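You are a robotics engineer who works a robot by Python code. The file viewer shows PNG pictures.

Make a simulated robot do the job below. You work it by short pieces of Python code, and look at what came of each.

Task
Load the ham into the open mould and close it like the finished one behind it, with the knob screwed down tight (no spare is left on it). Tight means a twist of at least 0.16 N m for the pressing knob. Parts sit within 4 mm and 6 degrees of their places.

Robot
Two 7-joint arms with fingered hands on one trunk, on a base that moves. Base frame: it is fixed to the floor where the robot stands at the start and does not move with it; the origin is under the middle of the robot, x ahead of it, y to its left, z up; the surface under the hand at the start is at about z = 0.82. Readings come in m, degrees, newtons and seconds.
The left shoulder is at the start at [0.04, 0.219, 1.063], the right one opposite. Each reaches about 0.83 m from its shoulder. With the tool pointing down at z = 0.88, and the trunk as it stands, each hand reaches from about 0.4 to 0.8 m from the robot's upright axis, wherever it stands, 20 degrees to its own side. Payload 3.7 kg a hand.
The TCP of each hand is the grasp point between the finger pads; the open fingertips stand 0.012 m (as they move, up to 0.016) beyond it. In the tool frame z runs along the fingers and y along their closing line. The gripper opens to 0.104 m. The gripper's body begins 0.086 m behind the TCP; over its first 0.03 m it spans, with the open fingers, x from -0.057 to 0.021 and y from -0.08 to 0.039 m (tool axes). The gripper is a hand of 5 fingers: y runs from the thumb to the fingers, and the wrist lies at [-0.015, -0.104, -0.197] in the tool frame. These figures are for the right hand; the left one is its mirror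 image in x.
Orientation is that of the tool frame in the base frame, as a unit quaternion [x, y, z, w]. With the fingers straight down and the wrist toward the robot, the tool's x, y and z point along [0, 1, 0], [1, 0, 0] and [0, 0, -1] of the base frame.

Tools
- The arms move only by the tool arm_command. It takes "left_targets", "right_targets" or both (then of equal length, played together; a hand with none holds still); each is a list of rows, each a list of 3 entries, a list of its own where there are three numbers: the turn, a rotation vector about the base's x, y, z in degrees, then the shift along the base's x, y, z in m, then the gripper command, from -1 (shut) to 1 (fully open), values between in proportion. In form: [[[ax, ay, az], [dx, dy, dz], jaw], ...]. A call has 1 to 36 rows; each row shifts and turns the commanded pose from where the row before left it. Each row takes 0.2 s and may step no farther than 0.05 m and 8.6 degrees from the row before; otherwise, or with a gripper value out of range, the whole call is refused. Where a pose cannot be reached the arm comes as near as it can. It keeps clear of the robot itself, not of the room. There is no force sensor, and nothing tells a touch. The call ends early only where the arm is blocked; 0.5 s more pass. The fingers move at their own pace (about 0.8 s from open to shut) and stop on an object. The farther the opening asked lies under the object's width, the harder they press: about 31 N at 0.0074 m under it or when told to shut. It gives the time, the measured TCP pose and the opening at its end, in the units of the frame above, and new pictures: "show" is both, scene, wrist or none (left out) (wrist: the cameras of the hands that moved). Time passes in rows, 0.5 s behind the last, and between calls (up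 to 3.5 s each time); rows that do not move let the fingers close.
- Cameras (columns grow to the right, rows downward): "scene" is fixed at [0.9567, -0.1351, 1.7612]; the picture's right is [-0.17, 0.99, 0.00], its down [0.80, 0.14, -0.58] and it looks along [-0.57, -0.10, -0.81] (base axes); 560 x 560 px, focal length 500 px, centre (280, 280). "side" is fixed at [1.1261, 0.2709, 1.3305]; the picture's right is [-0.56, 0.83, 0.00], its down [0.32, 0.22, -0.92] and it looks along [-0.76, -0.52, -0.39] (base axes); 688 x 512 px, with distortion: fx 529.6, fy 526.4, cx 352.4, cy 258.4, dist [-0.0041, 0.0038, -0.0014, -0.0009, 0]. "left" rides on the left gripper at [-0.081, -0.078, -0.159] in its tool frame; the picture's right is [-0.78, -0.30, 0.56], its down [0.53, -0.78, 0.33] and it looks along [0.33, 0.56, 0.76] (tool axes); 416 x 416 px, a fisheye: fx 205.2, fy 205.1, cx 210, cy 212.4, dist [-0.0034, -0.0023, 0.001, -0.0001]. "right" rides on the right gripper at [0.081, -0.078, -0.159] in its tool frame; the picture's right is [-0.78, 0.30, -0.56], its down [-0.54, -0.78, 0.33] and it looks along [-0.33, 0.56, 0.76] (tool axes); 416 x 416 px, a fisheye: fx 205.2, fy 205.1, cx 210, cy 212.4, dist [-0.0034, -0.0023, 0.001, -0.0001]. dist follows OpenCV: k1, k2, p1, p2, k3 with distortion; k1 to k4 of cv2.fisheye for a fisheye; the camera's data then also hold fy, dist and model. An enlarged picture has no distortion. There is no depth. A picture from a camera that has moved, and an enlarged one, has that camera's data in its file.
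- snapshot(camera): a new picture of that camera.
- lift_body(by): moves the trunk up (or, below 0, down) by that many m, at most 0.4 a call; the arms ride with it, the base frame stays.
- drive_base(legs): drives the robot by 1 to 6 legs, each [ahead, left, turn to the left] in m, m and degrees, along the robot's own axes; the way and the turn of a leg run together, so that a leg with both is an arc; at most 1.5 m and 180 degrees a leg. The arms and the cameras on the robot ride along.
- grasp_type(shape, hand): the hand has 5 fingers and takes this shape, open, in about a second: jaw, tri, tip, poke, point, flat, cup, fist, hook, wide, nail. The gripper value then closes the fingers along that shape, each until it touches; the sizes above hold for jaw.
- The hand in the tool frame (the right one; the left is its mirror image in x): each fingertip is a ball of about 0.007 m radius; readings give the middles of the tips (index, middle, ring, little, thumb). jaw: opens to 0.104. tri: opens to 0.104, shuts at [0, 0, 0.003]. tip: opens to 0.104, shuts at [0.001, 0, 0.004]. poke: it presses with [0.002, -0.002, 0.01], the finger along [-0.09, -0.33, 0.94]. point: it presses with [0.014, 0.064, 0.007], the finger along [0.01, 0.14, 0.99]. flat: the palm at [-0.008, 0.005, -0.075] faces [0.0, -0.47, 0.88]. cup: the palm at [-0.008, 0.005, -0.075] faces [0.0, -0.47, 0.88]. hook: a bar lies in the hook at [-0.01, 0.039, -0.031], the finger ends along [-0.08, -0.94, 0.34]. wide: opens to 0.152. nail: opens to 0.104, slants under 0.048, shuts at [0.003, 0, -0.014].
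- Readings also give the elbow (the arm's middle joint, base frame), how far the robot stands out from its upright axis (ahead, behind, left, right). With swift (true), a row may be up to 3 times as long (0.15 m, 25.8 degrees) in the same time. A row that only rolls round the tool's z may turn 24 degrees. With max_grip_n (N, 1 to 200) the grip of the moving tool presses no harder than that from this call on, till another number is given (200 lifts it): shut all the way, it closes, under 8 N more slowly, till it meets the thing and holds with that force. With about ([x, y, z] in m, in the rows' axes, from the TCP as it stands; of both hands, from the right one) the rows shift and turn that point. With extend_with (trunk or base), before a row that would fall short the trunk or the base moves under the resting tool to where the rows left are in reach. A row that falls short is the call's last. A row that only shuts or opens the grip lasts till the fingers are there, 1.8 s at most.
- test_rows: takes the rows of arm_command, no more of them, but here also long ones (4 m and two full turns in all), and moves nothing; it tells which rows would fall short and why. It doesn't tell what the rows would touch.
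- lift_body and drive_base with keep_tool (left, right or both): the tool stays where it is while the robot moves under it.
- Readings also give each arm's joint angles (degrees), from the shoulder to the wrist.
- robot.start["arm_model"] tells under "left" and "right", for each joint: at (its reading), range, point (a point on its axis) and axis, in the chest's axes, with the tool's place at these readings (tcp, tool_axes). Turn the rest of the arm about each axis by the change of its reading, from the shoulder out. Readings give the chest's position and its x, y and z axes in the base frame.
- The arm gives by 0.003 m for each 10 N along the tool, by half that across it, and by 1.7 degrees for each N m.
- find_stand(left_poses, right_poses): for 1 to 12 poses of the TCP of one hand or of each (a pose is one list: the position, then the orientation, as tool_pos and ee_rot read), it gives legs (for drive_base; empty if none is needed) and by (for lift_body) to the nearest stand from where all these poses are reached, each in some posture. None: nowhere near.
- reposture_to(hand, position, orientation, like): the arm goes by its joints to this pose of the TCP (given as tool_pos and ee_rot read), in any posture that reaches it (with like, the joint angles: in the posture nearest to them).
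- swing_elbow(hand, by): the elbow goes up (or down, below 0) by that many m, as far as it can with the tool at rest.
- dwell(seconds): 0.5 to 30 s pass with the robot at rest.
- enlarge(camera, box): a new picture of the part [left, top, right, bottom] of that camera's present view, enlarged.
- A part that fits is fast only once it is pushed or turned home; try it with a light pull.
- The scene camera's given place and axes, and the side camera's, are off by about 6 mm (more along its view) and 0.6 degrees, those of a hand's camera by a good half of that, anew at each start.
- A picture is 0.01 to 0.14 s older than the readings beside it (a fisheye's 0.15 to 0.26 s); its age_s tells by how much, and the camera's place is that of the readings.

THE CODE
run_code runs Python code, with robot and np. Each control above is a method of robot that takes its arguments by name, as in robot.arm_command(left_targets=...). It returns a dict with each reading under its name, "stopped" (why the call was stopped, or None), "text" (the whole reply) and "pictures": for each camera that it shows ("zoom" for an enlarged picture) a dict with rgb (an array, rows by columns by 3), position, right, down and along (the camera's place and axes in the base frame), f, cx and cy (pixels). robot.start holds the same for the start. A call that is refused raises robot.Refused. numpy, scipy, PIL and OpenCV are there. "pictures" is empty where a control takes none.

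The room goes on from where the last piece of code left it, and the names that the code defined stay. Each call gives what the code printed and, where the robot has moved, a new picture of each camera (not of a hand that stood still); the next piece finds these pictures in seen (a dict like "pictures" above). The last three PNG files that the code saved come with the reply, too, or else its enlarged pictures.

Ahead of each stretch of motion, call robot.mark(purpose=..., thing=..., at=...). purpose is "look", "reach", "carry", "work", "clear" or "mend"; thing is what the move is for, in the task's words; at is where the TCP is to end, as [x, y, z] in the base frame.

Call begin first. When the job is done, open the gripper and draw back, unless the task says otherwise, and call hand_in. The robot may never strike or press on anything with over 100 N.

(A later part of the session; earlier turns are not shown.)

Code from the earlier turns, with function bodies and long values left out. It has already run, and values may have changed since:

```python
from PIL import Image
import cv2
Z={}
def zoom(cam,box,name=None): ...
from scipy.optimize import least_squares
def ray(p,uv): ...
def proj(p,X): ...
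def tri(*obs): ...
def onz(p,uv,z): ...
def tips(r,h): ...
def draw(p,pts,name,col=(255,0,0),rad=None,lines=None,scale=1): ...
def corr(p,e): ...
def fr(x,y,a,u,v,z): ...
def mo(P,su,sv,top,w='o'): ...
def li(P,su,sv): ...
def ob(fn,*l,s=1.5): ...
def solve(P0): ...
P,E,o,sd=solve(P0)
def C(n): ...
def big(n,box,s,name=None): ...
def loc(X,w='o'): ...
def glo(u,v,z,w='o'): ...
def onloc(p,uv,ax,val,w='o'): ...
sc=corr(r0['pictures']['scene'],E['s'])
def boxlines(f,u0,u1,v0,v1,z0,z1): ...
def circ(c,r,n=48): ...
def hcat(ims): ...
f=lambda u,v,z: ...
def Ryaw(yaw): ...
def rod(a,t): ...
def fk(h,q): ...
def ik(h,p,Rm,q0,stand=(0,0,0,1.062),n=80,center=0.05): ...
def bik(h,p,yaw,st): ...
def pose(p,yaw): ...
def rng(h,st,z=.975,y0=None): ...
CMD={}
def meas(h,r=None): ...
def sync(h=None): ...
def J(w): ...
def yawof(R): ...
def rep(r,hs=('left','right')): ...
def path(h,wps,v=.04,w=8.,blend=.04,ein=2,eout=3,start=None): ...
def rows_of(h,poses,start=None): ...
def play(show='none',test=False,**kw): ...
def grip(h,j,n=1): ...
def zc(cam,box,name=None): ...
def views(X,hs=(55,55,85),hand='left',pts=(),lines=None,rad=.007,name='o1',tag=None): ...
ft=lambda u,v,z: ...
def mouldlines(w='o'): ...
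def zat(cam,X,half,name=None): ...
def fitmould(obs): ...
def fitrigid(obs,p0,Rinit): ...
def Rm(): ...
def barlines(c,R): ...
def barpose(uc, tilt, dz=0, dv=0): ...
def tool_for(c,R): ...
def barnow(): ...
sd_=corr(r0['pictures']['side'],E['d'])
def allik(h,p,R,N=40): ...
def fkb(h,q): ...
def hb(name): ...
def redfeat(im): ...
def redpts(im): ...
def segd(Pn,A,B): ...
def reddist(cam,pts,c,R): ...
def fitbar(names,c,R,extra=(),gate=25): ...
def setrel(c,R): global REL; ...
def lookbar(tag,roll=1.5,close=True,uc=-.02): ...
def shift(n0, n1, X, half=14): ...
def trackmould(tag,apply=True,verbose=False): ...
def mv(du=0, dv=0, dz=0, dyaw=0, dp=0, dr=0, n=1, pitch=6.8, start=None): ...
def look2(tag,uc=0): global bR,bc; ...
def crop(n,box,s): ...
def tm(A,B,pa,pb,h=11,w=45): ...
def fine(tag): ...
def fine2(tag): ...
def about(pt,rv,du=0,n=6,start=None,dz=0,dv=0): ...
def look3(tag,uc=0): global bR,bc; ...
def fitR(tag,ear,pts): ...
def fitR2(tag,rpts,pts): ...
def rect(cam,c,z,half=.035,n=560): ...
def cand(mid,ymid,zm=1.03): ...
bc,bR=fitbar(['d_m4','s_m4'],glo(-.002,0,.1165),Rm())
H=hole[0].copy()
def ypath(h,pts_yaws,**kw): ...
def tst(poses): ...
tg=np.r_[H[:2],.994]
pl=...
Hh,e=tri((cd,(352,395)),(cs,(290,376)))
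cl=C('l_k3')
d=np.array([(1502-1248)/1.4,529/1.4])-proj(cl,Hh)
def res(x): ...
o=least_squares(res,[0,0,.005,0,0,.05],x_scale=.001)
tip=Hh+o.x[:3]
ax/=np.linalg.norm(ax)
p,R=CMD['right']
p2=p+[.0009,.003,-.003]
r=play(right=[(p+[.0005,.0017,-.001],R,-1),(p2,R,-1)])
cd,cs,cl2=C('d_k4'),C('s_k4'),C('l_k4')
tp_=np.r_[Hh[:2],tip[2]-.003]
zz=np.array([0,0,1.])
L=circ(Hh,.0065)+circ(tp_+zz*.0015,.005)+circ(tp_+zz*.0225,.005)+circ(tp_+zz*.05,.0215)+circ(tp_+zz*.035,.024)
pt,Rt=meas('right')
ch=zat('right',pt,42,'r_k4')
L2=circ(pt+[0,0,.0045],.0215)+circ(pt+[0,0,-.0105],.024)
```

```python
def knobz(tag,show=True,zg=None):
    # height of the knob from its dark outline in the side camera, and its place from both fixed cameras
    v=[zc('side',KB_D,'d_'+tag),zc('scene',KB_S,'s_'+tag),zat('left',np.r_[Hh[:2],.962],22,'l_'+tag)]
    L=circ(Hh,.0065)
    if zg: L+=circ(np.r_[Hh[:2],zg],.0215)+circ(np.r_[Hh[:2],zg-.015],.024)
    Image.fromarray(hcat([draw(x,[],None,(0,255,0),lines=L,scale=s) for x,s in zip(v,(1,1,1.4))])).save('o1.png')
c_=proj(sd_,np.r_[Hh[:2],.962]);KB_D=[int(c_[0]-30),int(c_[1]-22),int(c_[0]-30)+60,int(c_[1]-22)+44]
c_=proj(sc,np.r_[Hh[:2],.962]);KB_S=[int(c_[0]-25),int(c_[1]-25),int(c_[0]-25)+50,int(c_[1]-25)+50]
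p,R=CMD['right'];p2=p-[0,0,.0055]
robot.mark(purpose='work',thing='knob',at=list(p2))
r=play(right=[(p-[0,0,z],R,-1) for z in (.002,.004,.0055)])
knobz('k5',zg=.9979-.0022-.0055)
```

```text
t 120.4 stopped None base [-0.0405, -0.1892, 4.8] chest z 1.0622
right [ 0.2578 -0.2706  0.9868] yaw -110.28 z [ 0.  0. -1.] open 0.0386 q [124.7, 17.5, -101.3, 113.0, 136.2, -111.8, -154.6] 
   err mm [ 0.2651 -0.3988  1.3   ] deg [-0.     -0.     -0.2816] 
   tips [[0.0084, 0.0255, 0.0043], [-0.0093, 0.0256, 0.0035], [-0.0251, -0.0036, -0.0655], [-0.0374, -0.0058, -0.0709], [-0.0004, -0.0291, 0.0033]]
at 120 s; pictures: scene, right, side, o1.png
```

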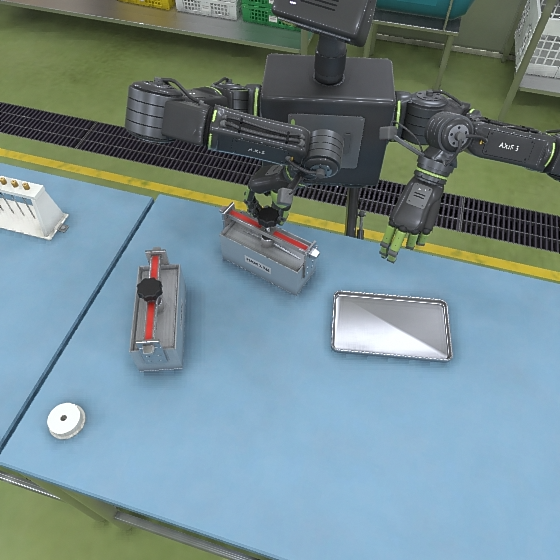

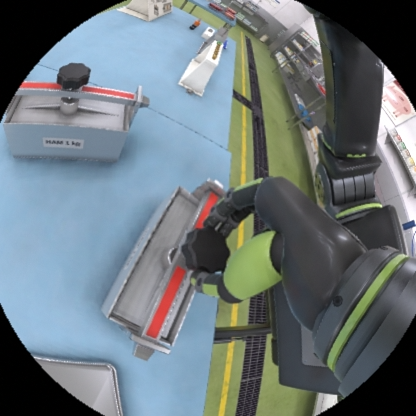

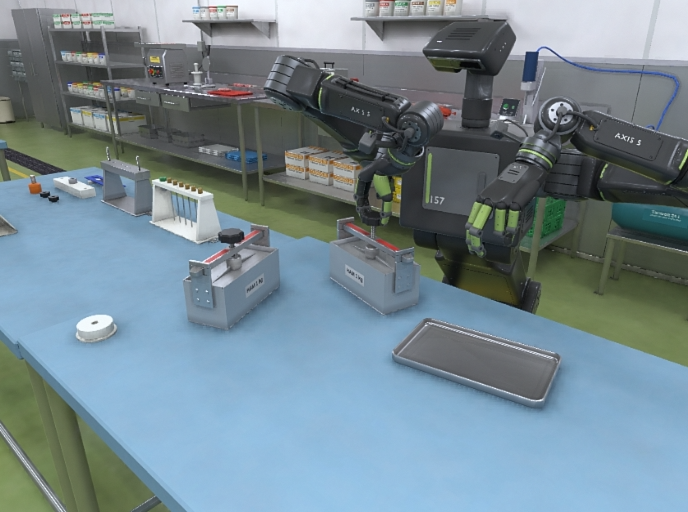

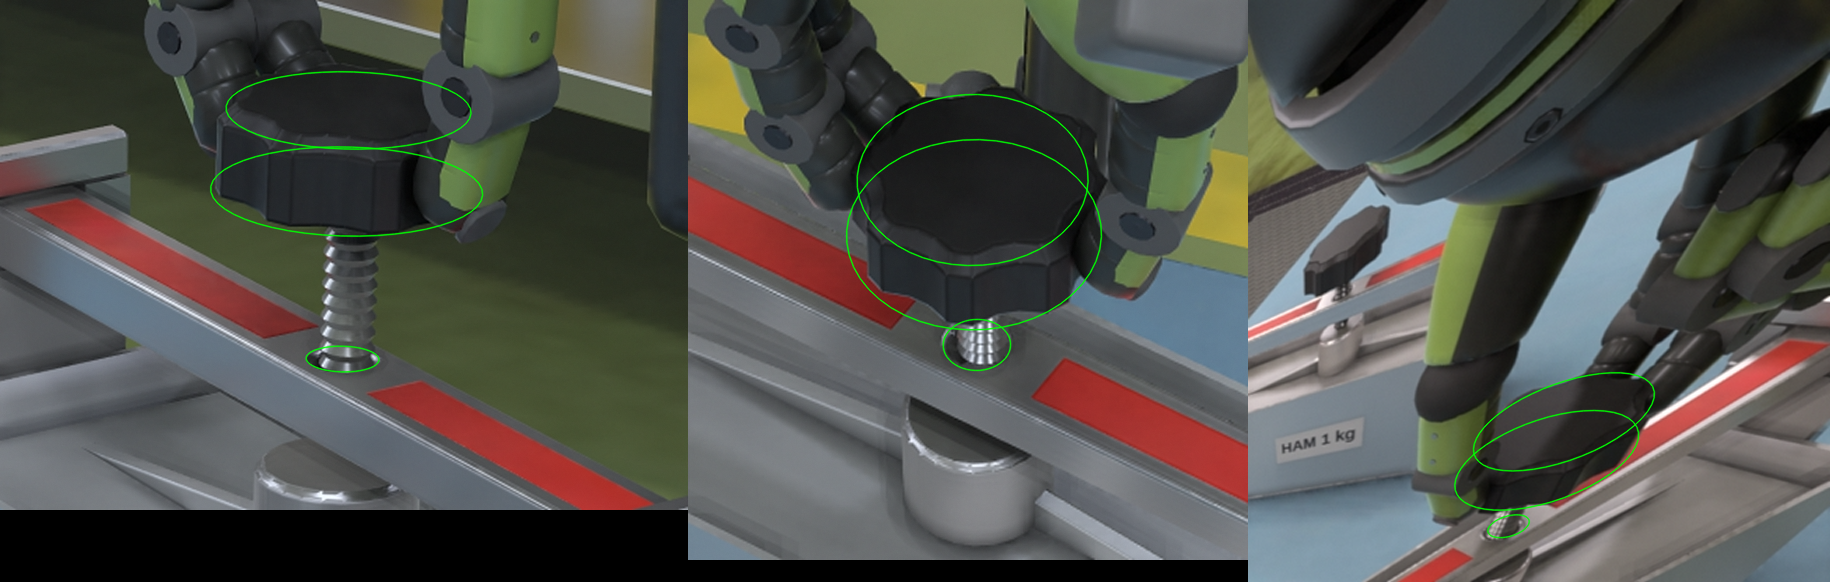

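```python
p,R=CMD['right'];p2=p+[0.0002,-.0007,-.003]
robot.mark(purpose='work',thing='knob',at=list(p2))
r=play(right=[(p+(p2-p)*s,R,-1) for s in (.5,1)])
knobz('k6',zg=.9908-.003)
A,B=Z['d_k5']['rgb'],Z['d_k6']['rgb']
for uv in ((268,215),(372,222),(222,185),(275,335),(372,395),(178,35)): print(uv,tm(A,B,np.array(uv,float),np.array(uv,float),h=14,w=30)[0]-uv)
print('px per mm',(proj(C('d_k6'),Hh)-proj(C('d_k6'),Hh+[0,0,.04]))/40)
```

```text
t 121.2 stopped None base [-0.0405, -0.1892, 4.8] chest z 1.0622
right [ 0.2587 -0.2723  0.9837] yaw -110.39 z [-0.0013  0.0043 -1.    ] open 0.0387 q [124.3, 17.6, -101.6, 113.3, 135.7, -111.4, -154.4] 
   err mm [ 0.9651 -1.3988  1.2   ] deg [ 0.2457  0.0731 -0.3944] 
   tips [[0.0084, 0.0255, 0.0043], [-0.0093, 0.0256, 0.0035], [-0.0251, -0.0036, -0.0655], [-0.0374, -0.0058, -0.0709], [-0.0004, -0.0291, 0.0033]]
(268, 215) [-3.9197 19.6512]
(372, 222) [-4.5177 18.9055]
(222, 185) [-3.792   2.8426]
(275, 335) [-0.0221  0.038 ]
(372, 395) [ 0.0236 -0.0036]
(178, 35) [-4.198  19.1093]
px per mm [-0.1258  5.3172]
at 121 s; pictures: scene, right, side, o1.png
```

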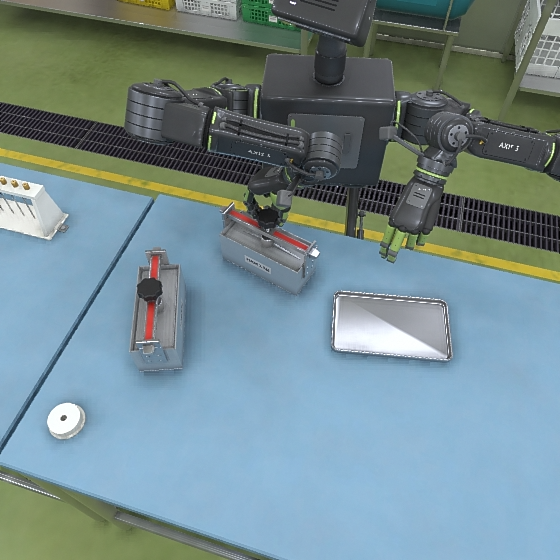

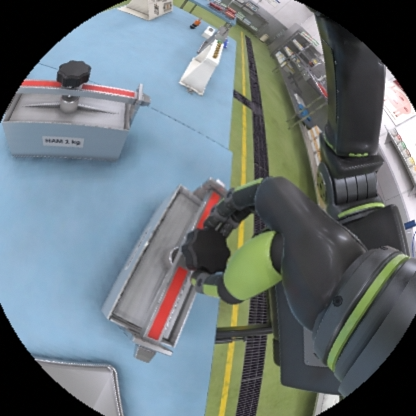

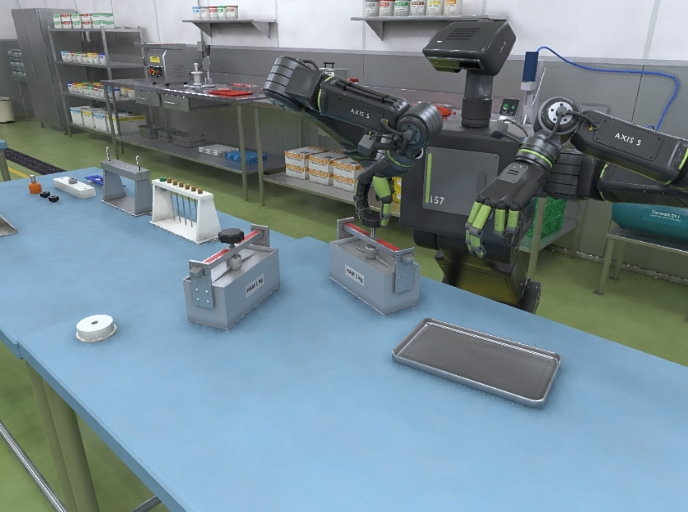

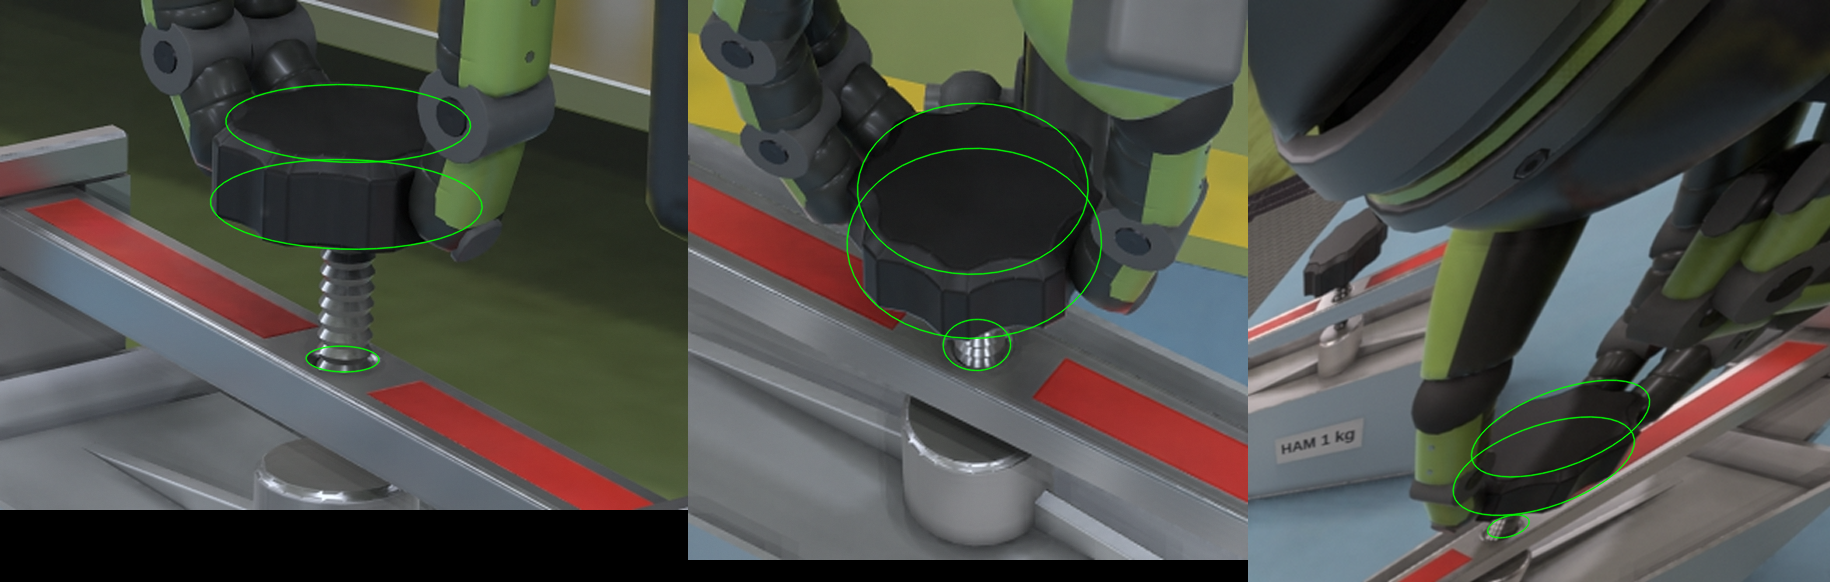

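```python
KZ=.9873;prev='k6';feat=np.array([(264.,235.),(368,241)])
robot.mark(purpose='work',thing='knob',at=list(CMD['right'][0]-[0,0,.006]))
for i in range(3):
    p,R=CMD['right'];p2=p-[0,0,.003]
    r=play(right=[(p+(p2-p)*s,R,-1) for s in (.5,1)])
    tag='k7%d'%i;zc('side',KB_D,'d_'+tag)
    new=np.array([tm(Z['d_'+prev]['rgb'],Z['d_'+tag]['rgb'],f_,f_+[0,10],h=14,w=20)[0] for f_ in feat])
    dz=(new-feat)[:,1].mean()/5.32;print('moved',(new-feat).round(1),dz);KZ-=dz/1000;feat=new;prev=tag
    if dz<2.2: break
print(KZ);knobz('k7',zg=KZ)
```

```text
t 121.6 stopped None base [-0.0405, -0.1892, 4.8] chest z 1.0622
right [ 0.2575 -0.2718  0.9819] yaw -110.39 z [-0.0013  0.0043 -1.    ] open 0.0387 q [124.0, 17.6, -101.6, 113.4, 135.5, -111.3, -154.3] 
   err mm [-0.2349 -0.8988  2.4   ] deg [ 0.2457  0.0731 -0.3944] 
   tips [[0.0084, 0.0255, 0.0043], [-0.0093, 0.0256, 0.0035], [-0.0251, -0.0036, -0.0655], [-0.0374, -0.0058, -0.0709], [-0.0004, -0.0291, 0.0033]]
moved [[-0.7 12.2]
 [-0.4 11.4]] 2.211564326924937
t 122.2 stopped None base [-0.0405, -0.1892, 4.8] chest z 1.0623
right [ 0.2568 -0.2713  0.9817] yaw -110.39 z [ 0.0011  0.0059 -1.    ] open 0.0396 q [123.8, 17.7, -101.6, 113.6, 135.2, -111.2, -154.2] 
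   err mm [-0.9349 -0.3988  5.2   ] deg [ 0.3386 -0.0597 -0.3944] 
   tips [[0.0084, 0.0255, 0.0043], [-0.0092, 0.0255, 0.0027], [-0.0251, -0.0036, -0.0655], [-0.0374, -0.0058, -0.0709], [-0.0004, -0.0291, 0.0033]]
moved [[-0.1  0.2]
 [ 0.1  0.2]] 0.03545688031087244
0.9850529787927641
at 122 s; pictures: scene, side, o1.png
```

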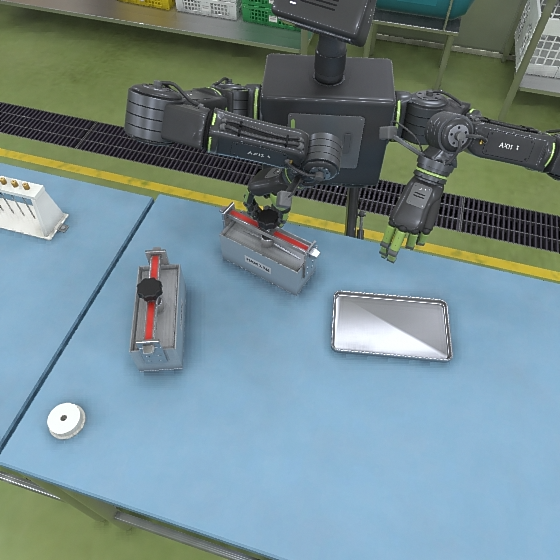

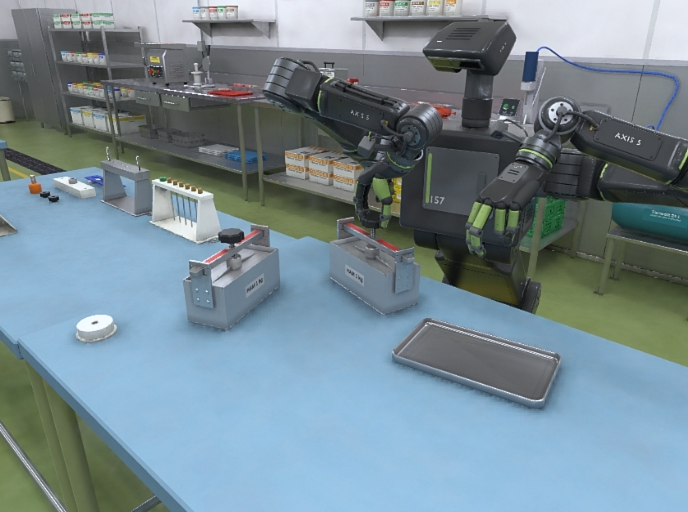

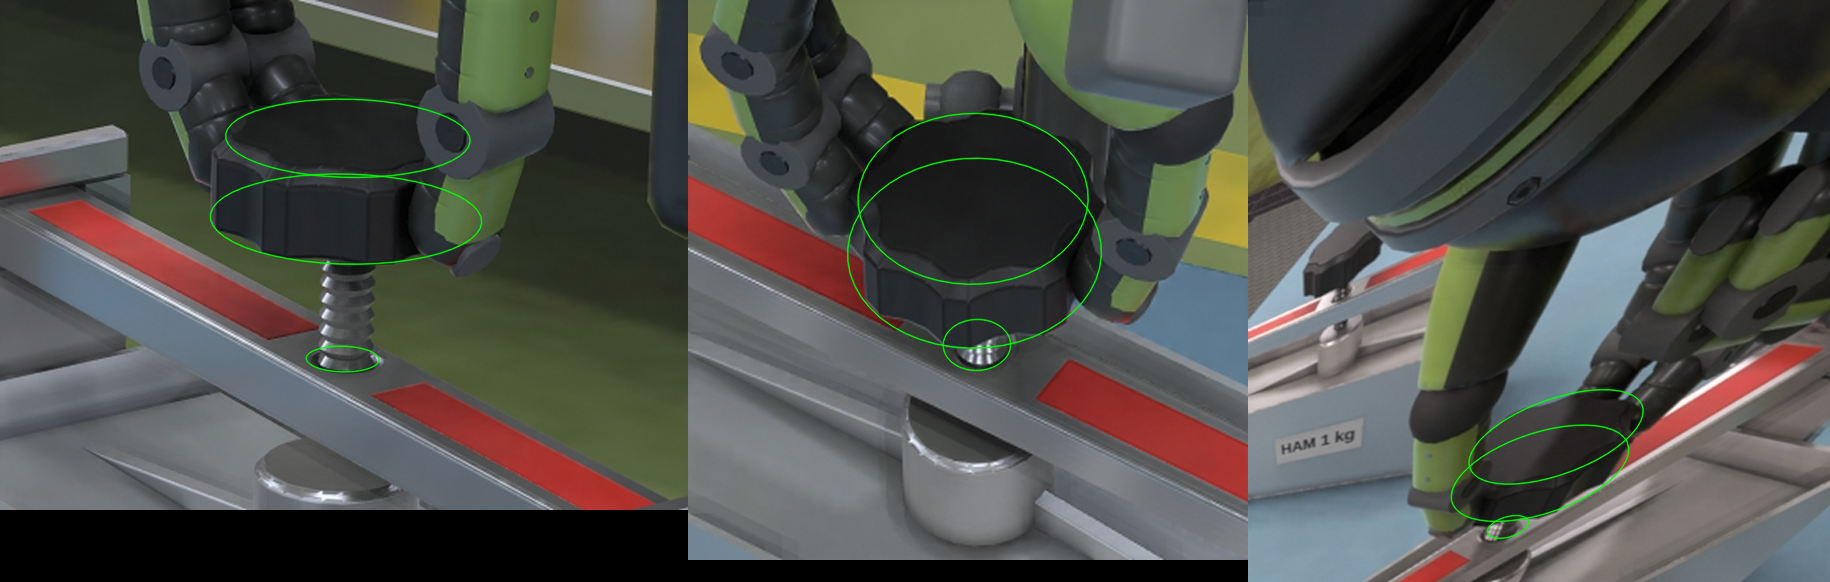

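```python
AX=np.array([.2574,-.2716])
def roll(y0,y1,p0,p1,j,step=22.5,ease=True):
    n=int(np.ceil(abs(y1-y0)/step))+(1 if ease else 0);w=np.ones(n)
    if ease: w[0]=w[-1]=.5
    s=np.cumsum(w)/w.sum()
    return [(p0+(p1-p0)*x,Ryaw(y0+(y1-y0)*x),j) for x in s]
p,R=CMD['right'];p0=np.r_[p[:2],.979];p1=np.r_[AX,.9778]
ps=[(p0,R,-1)]+roll(250,70,p0,p1,-1,step=15)
print(tst(ps))
robot.mark(purpose='work',thing='knob',at=list(p1))
try:
    r=play(right=ps)
    knobz('k8',zg=KZ-.0015)
    views(glo(0,0,.115),hs=(44,57,45),hand=None,tag='k8w',name='o2');trackmould('k8w');bc,bR=fitbar(['d_k8w','s_k8w'],bc,bR)
except robot.Refused as e: print('refused',e)
```

```text
every row is in reach
t 125.4 stopped None base [-0.0405, -0.1893, 4.8] chest z 1.061
right [ 0.2583 -0.2709  0.9804] yaw 69.96 z [-0.0032  0.0046 -1.    ] open 0.0386 q [145.7, 58.9, -121.0, 140.1, 116.1, -45.9, 9.0] 
   err mm [0.9 0.7 2.6] deg [ 0.2654  0.1859 -0.0359] 
   tips [[0.0084, 0.0255, 0.0043], [-0.0092, 0.0259, 0.0034], [-0.0251, -0.0036, -0.0655], [-0.0374, -0.0058, -0.0709], [-0.0004, -0.0291, 0.0033]]
mould n 19 med res 0.09 moved u,v mm [-0.   -0.11] deg 0.02 [ 0.2571 -0.2721  1.1821]
n [551, 644] rms 0.56 centre [ -1.7   1.4 116.4] yaw,pitch,roll [-0.42  0.05  3.72]
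  front tip [123.2   0.5 116.3] rear tip [-126.7    2.3  116.5]
at 125 s; pictures: scene, right, side, o1.png, o2.png
```

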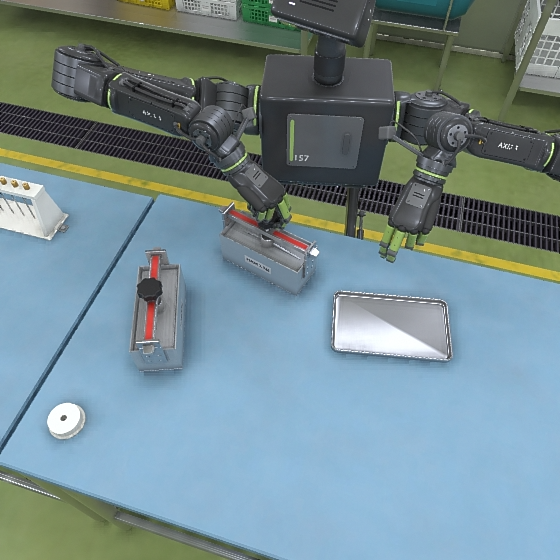

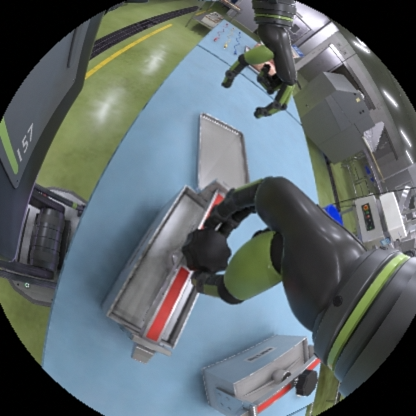

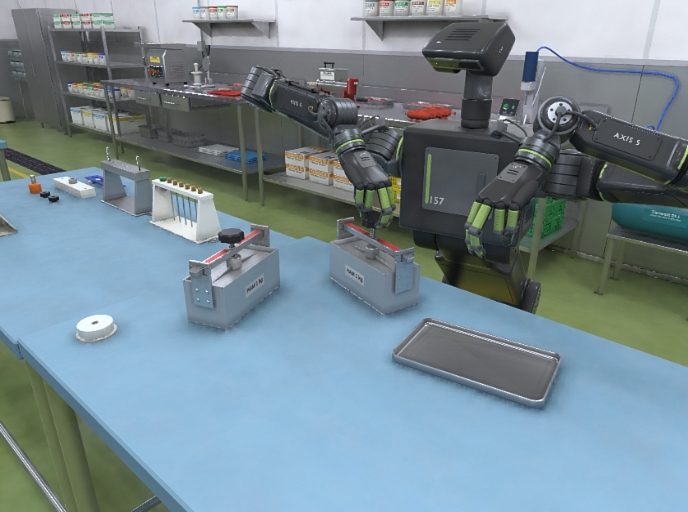

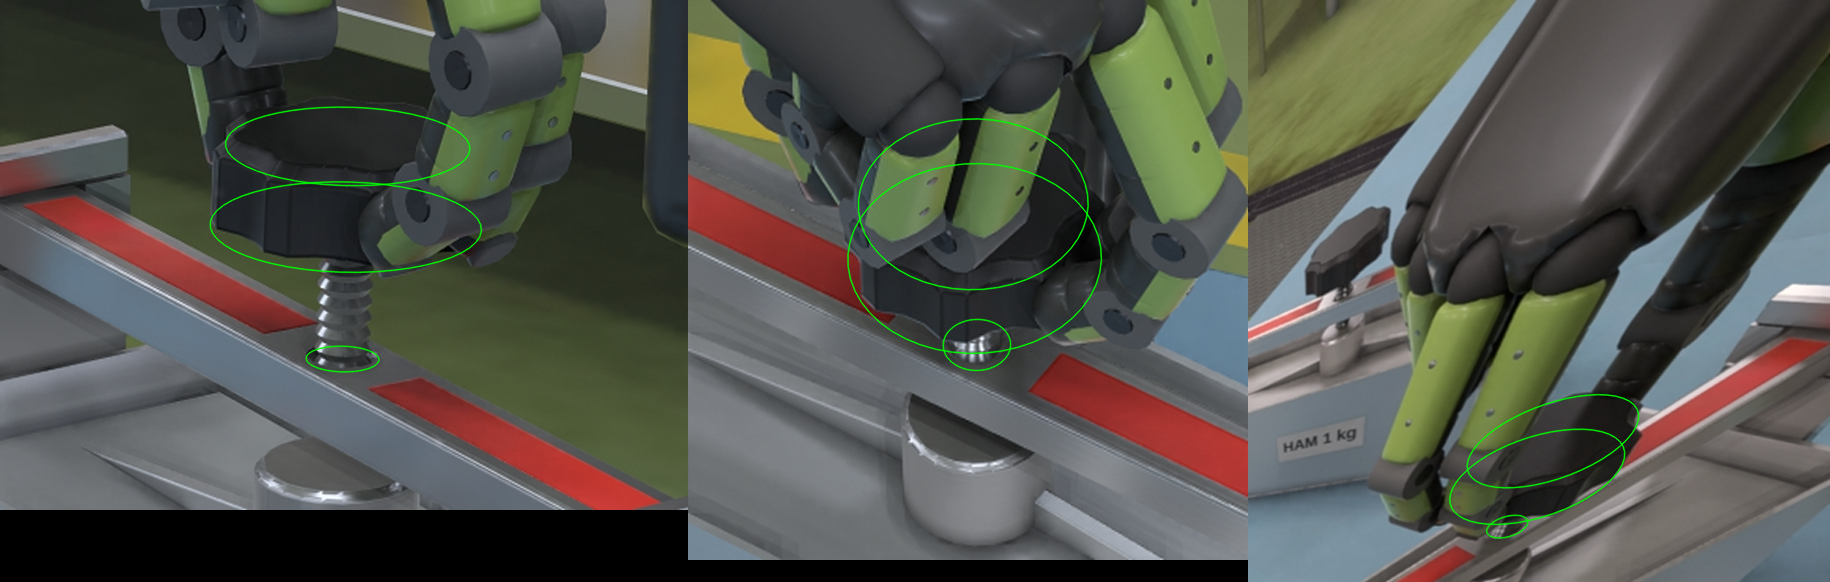

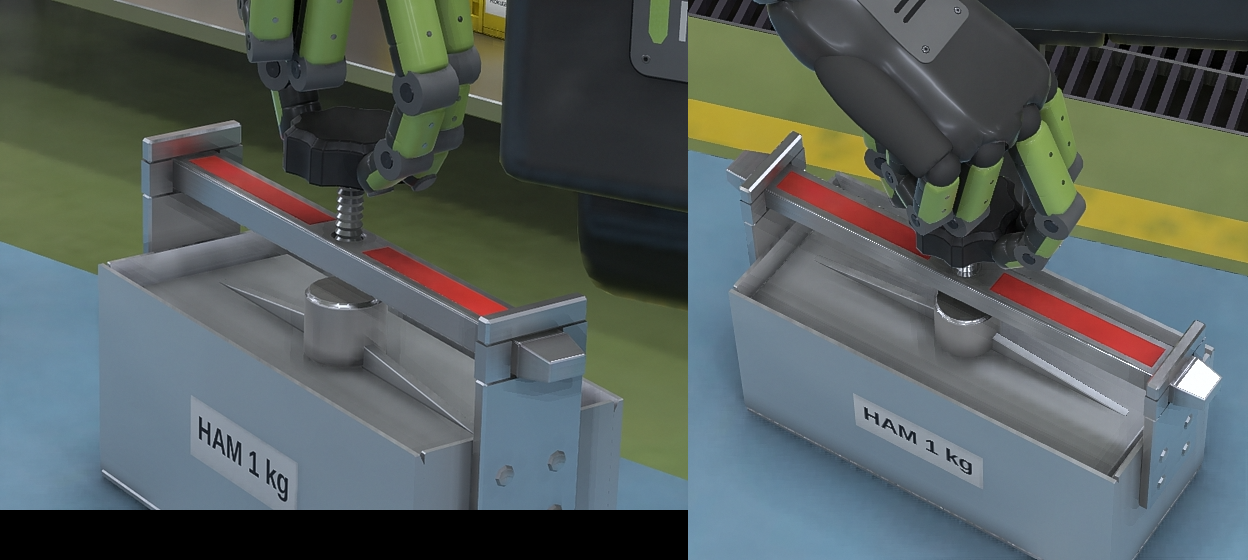

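```python
A,B=Z['d_k7']['rgb'],Z['d_k8']['rgb']
for uv in ((264,247),(288,256),(218,215),(275,337),(374,397),(345,300)): 
    q,s=tm(A,B,np.array(uv,float),np.array(uv,float),h=12,w=14);print(uv,(q-uv).round(1),round(float(s),2))
g=lambda I:np.clip((I/255.)**.6*255,0,255).astype(np.uint8)
Image.fromarray(np.hstack([cv2.resize(g(I[90:420,190:450]),None,fx=3,fy=3,interpolation=cv2.INTER_CUBIC) for I in (A,B)])).save('o1.png')
```

```text
(264, 247) [ 1.6 -0.8] 0.99
(288, 256) [ 1.9 -0.7] 0.99
(218, 215) [ 0.4 -0.4] 0.98
(275, 337) [-4.2 -5.8] 0.95
(374, 397) [-1.8 -6.1] 0.95
(345, 300) [-3.3  1.6] 0.81
at 125 s; pictures: o1.png
```

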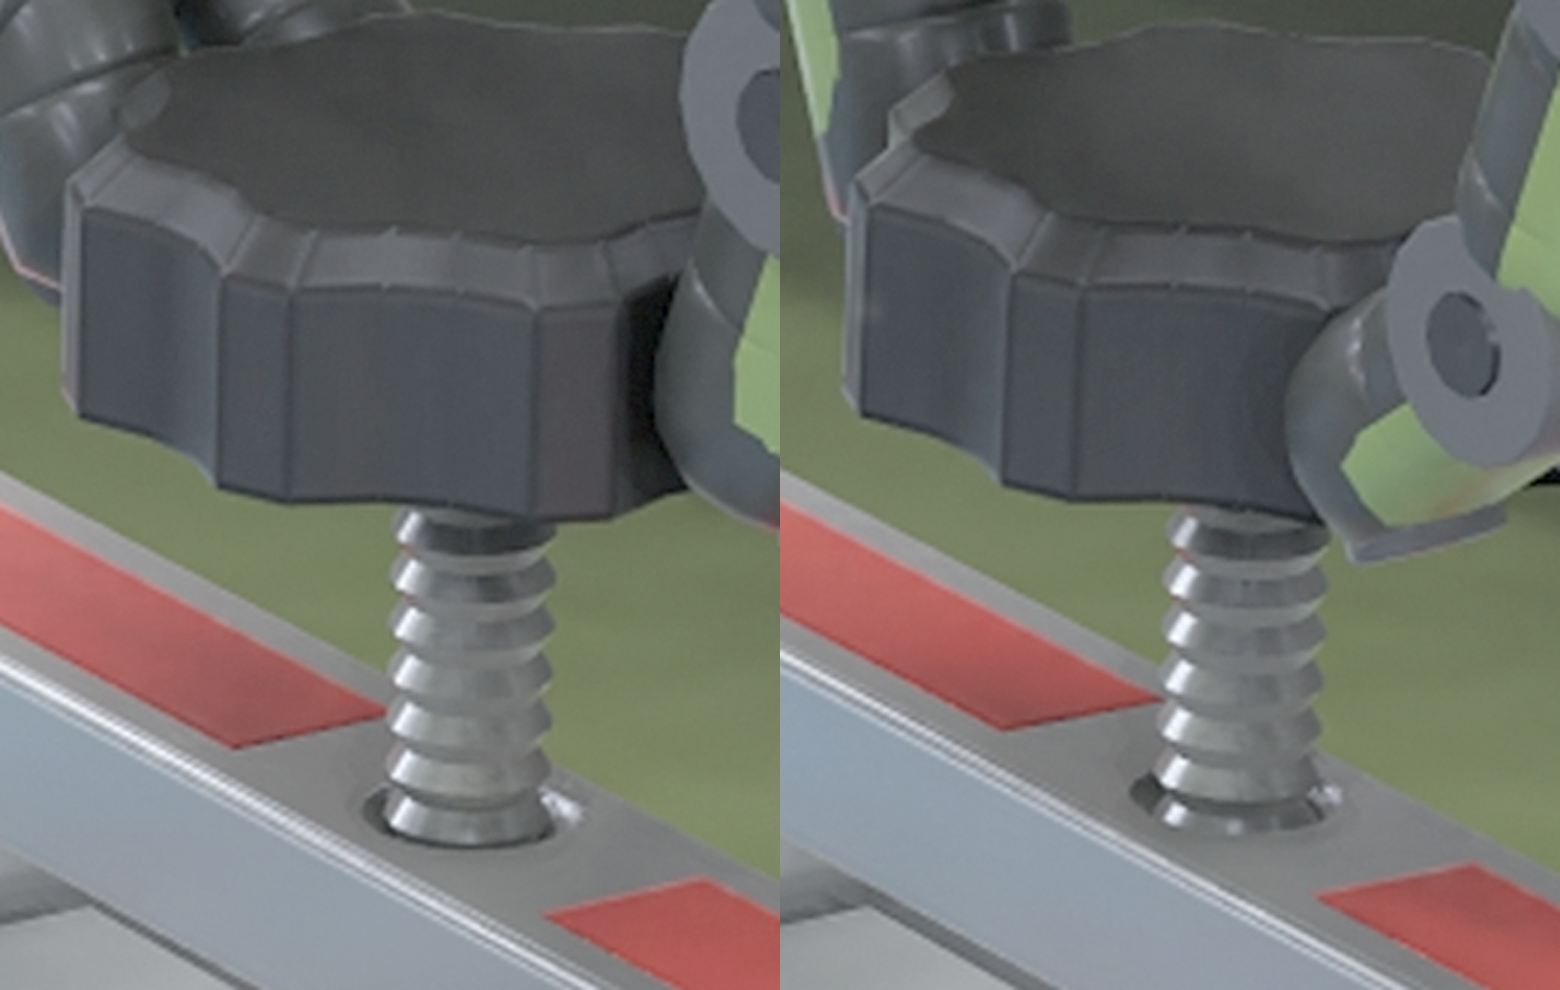

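```python
KZ=.9838;AX=np.array([.2573,-.2718]);NS=1
FE={'tag':'k8','k':np.array([(265.6,246.2),(289.9,255.3)]),'b':np.array([(270.8,331.2),(372.2,390.9)])}
def check(tag,exp=8):
    global bc,bR
    zc('side',KB_D,'d_'+tag);A,B=Z['d_'+FE['tag']]['rgb'],Z['d_'+tag]['rgb']
    k=np.array([tm(A,B,f_,f_+[0,exp],h=12,w=12)[0] for f_ in FE['k']]);b=np.array([tm(A,B,f_,f_,h=10,w=14)[0] for f_ in FE['b']])
    dk,db=(k-FE['k']).mean(0),(b-FE['b']).mean(0);FE.update(tag=tag,k=k,b=b)
    print('  knob px',dk.round(1),'bar px',db.round(1),'in by %.2f mm'%((dk-db)[1]/5.32))
    zat('side',glo(0,0,.115),44,'d_'+tag+'w');zat('scene',glo(0,0,.115),57,'s_'+tag+'w')
    o0=np.array([P['ox'],P['oy'],P['oa']*.1]);trackmould(tag+'w');bc,bR=fitbar(['d_'+tag+'w','s_'+tag+'w'],bc,bR)
    return (dk-db)[1]/5.32,np.linalg.norm(o0-[P['ox'],P['oy'],P['oa']*.1])
def stroke(y0=250,y1=70,step=22.5,grip=16,sink=.0015):
    global KZ,NS
    p,R=CMD['right'];ycur=yawof(R)%360;jo=J(.063)
    pa=np.r_[AX,KZ-.0053];pb=pa-[0,0,sink]
    ps=[(p,R,jo)]+roll(ycur,y0,p,pa,jo,step=23.5)+[(pa,Ryaw(y0),-1)]+roll(y0,y1,pa,pb,-1,step=step)
    robot.mark(purpose='work',thing='knob',at=list(pb))
    r=play(right=ps,max_grip_n=grip);KZ-=sink;NS+=1
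    return r
for i in range(2):
    r=stroke();d,m=check('t%d'%NS)
    if r['stopped'] or m>.001 or not .9<d<2.1: break
knobz('kx',zg=KZ)
```

```text
t 132.2 stopped None base [-0.0405, -0.1893, 4.8] chest z 1.0638
right [ 0.2573 -0.2722  0.9778] yaw 69.61 z [-0.0056  0.003  -1.    ] open 0.0382 q [151.4, 56.7, -128.6, 140.4, 118.1, -41.7, 6.8] 
   err mm [ 0.  -0.4  0.8] deg [ 0.1726  0.3187 -0.3944] 
   tips [[0.009, 0.0275, 0.0039], [-0.0092, 0.0257, 0.0039], [-0.024, -0.0054, -0.0654], [-0.0374, -0.0052, -0.0698], [-0.0001, -0.0285, 0.0034]]
  knob px [-1.2  8.7] bar px [-1.5 -0.2] in by 1.67 mm
mould n 20 med res 0.11 moved u,v mm [-0.01  0.01] deg -0.01 [ 0.2571 -0.2721  1.1819]
n [546, 628] rms 0.60 centre [ -2.1   1.5 116.3] yaw,pitch,roll [-0.33  0.1   4.  ]
  front tip [122.9   0.8 116.1] rear tip [-127.1    2.3  116.5]
t 139.1 stopped None base [-0.0405, -0.1893, 4.8] chest z 1.0625
right [ 0.2582 -0.2733  0.9766] yaw 69.60 z [-0.0006  0.0082 -1.    ] open 0.0372 q [148.6, 58.1, -125.5, 140.7, 116.2, -43.2, 8.1] 
   err mm [ 0.9 -1.5  1.1] deg [ 0.4714  0.0333 -0.3944] 
   tips [[0.0093, 0.0265, 0.0039], [-0.0087, 0.025, 0.0038], [-0.0246, -0.0046, -0.0659], [-0.0375, -0.0069, -0.0721], [0.0003, -0.0284, 0.0032]]
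  knob px [-0.3  6.7] bar px [-1.7 -1.7] in by 1.58 mm
mould n 20 med res 0.08 moved u,v mm [0.01 0.01] deg 0.00 [ 0.2571 -0.2721  1.182 ]
n [546, 620] rms 0.58 centre [ -3.    1.7 116.2] yaw,pitch,roll [-0.32  0.09  3.67]
  front tip [122.   1. 116.] rear tip [-128.     2.4  116.4]
at 139 s; pictures: scene, right, side, o1.png
```

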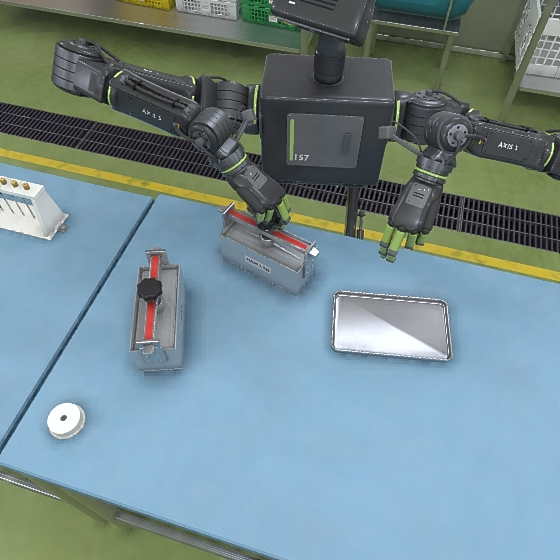

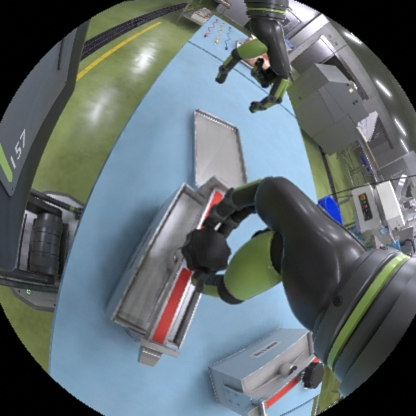

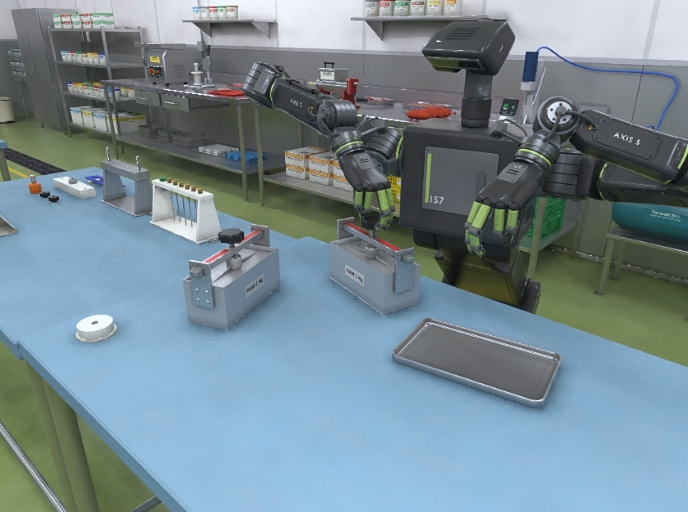

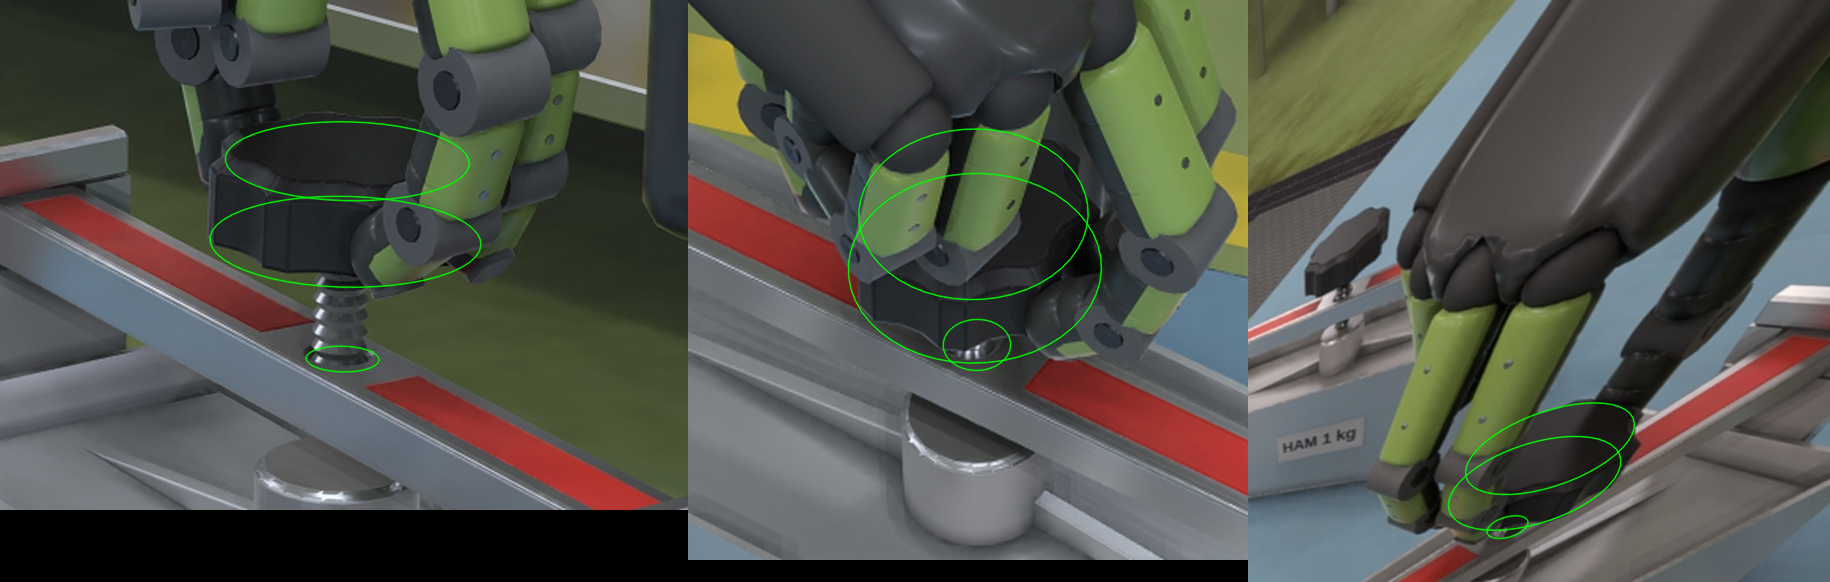

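```python
def stroke(y0=250,y1=70,step=22.5,grip=16,sink=.0015,da=(0,0),db=(0,0)):
    global KZ,NS
    p,R=CMD['right'];ycur=yawof(R)%360;jo=J(.063)
    pa=np.r_[AX,KZ-.0053]+Rm().apply([*da,0]);pb=np.r_[AX,KZ-.0053-sink]+Rm().apply([*db,0])
    ps=[(p,R,jo)]+roll(ycur,y0,p,pa,jo,step=23.5)+[(pa,Ryaw(y0),-1)]+roll(y0,y1,pa,pb,-1,step=step)
    robot.mark(purpose='work',thing='knob',at=list(pb))
    r=play(right=ps,max_grip_n=grip);KZ-=sink;NS+=1
    return r
DB=np.array([.0025,-.001])
for i in range(2):
    r=stroke(da=(.001,-.0003),db=tuple(DB));d,m=check('t%d'%NS)
    DB[0]+=.7*(-.0006-loc(bc)[0]);DB[0]=np.clip(DB[0],0,.004);print(DB)
    if r['stopped'] or m>.001 or not .9<d<2.3: break
knobz('kx',zg=KZ)
```

```text
t 146.1 stopped None base [-0.0406, -0.1892, 4.8] chest z 1.0622
right [ 0.2568 -0.2713  0.9744] yaw 69.96 z [ 0.0023  0.0016 -1.    ] open 0.0396 q [148.0, 57.6, -125.2, 140.3, 116.0, -43.3, 8.1] 
   err mm [-2.3731 -1.4343  0.4   ] deg [ 0.0929 -0.1327 -0.0359] 
   tips [[0.0094, 0.0269, 0.0045], [-0.0077, 0.0273, 0.0031], [-0.0255, -0.0046, -0.0653], [-0.0375, -0.0069, -0.0721], [0.0003, -0.028, 0.0028]]
  knob px [ 6.3 18.7] bar px [7.4 7.1] in by 2.19 mm
mould n 19 med res 0.09 moved u,v mm [-0.   -0.01] deg -0.01 [ 0.2571 -0.2721  1.1818]
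n [538, 615] rms 0.64 centre [ -0.1   1.8 115.9] yaw,pitch,roll [-0.32  0.17  5.51]
  front tip [124.9   1.1 115.6] rear tip [-125.1    2.5  116.3]
[ 0.0022 -0.001 ]
t 152.8 stopped None base [-0.0405, -0.1893, 4.8] chest z 1.0633
right [ 0.2586 -0.2715  0.9716] yaw 69.60 z [-0.0025  0.0086 -1.    ] open 0.0379 q [147.4, 57.8, -125.5, 140.7, 114.8, -42.6, 8.9] 
   err mm [-0.449  -1.3306 -0.9   ] deg [ 0.4913  0.1461 -0.3944] 
   tips [[0.0088, 0.0261, 0.0042], [-0.009, 0.025, 0.0032], [-0.0251, -0.0045, -0.0642], [-0.037, -0.0058, -0.07], [-0.0002, -0.0287, 0.0024]]
  knob px [-1.5  6.2] bar px [-2.3 -1.5] in by 1.45 mm
mould n 19 med res 0.08 moved u,v mm [0.01 0.01] deg 0.00 [ 0.2571 -0.2721  1.1819]
n [504, 603] rms 0.58 centre [ -0.9   1.9 115.9] yaw,pitch,roll [-0.3   0.12  5.42]
  front tip [124.1   1.3 115.6] rear tip [-125.9    2.6  116.1]
[ 0.0024 -0.001 ]
at 153 s; pictures: scene, right, side, o1.png
```

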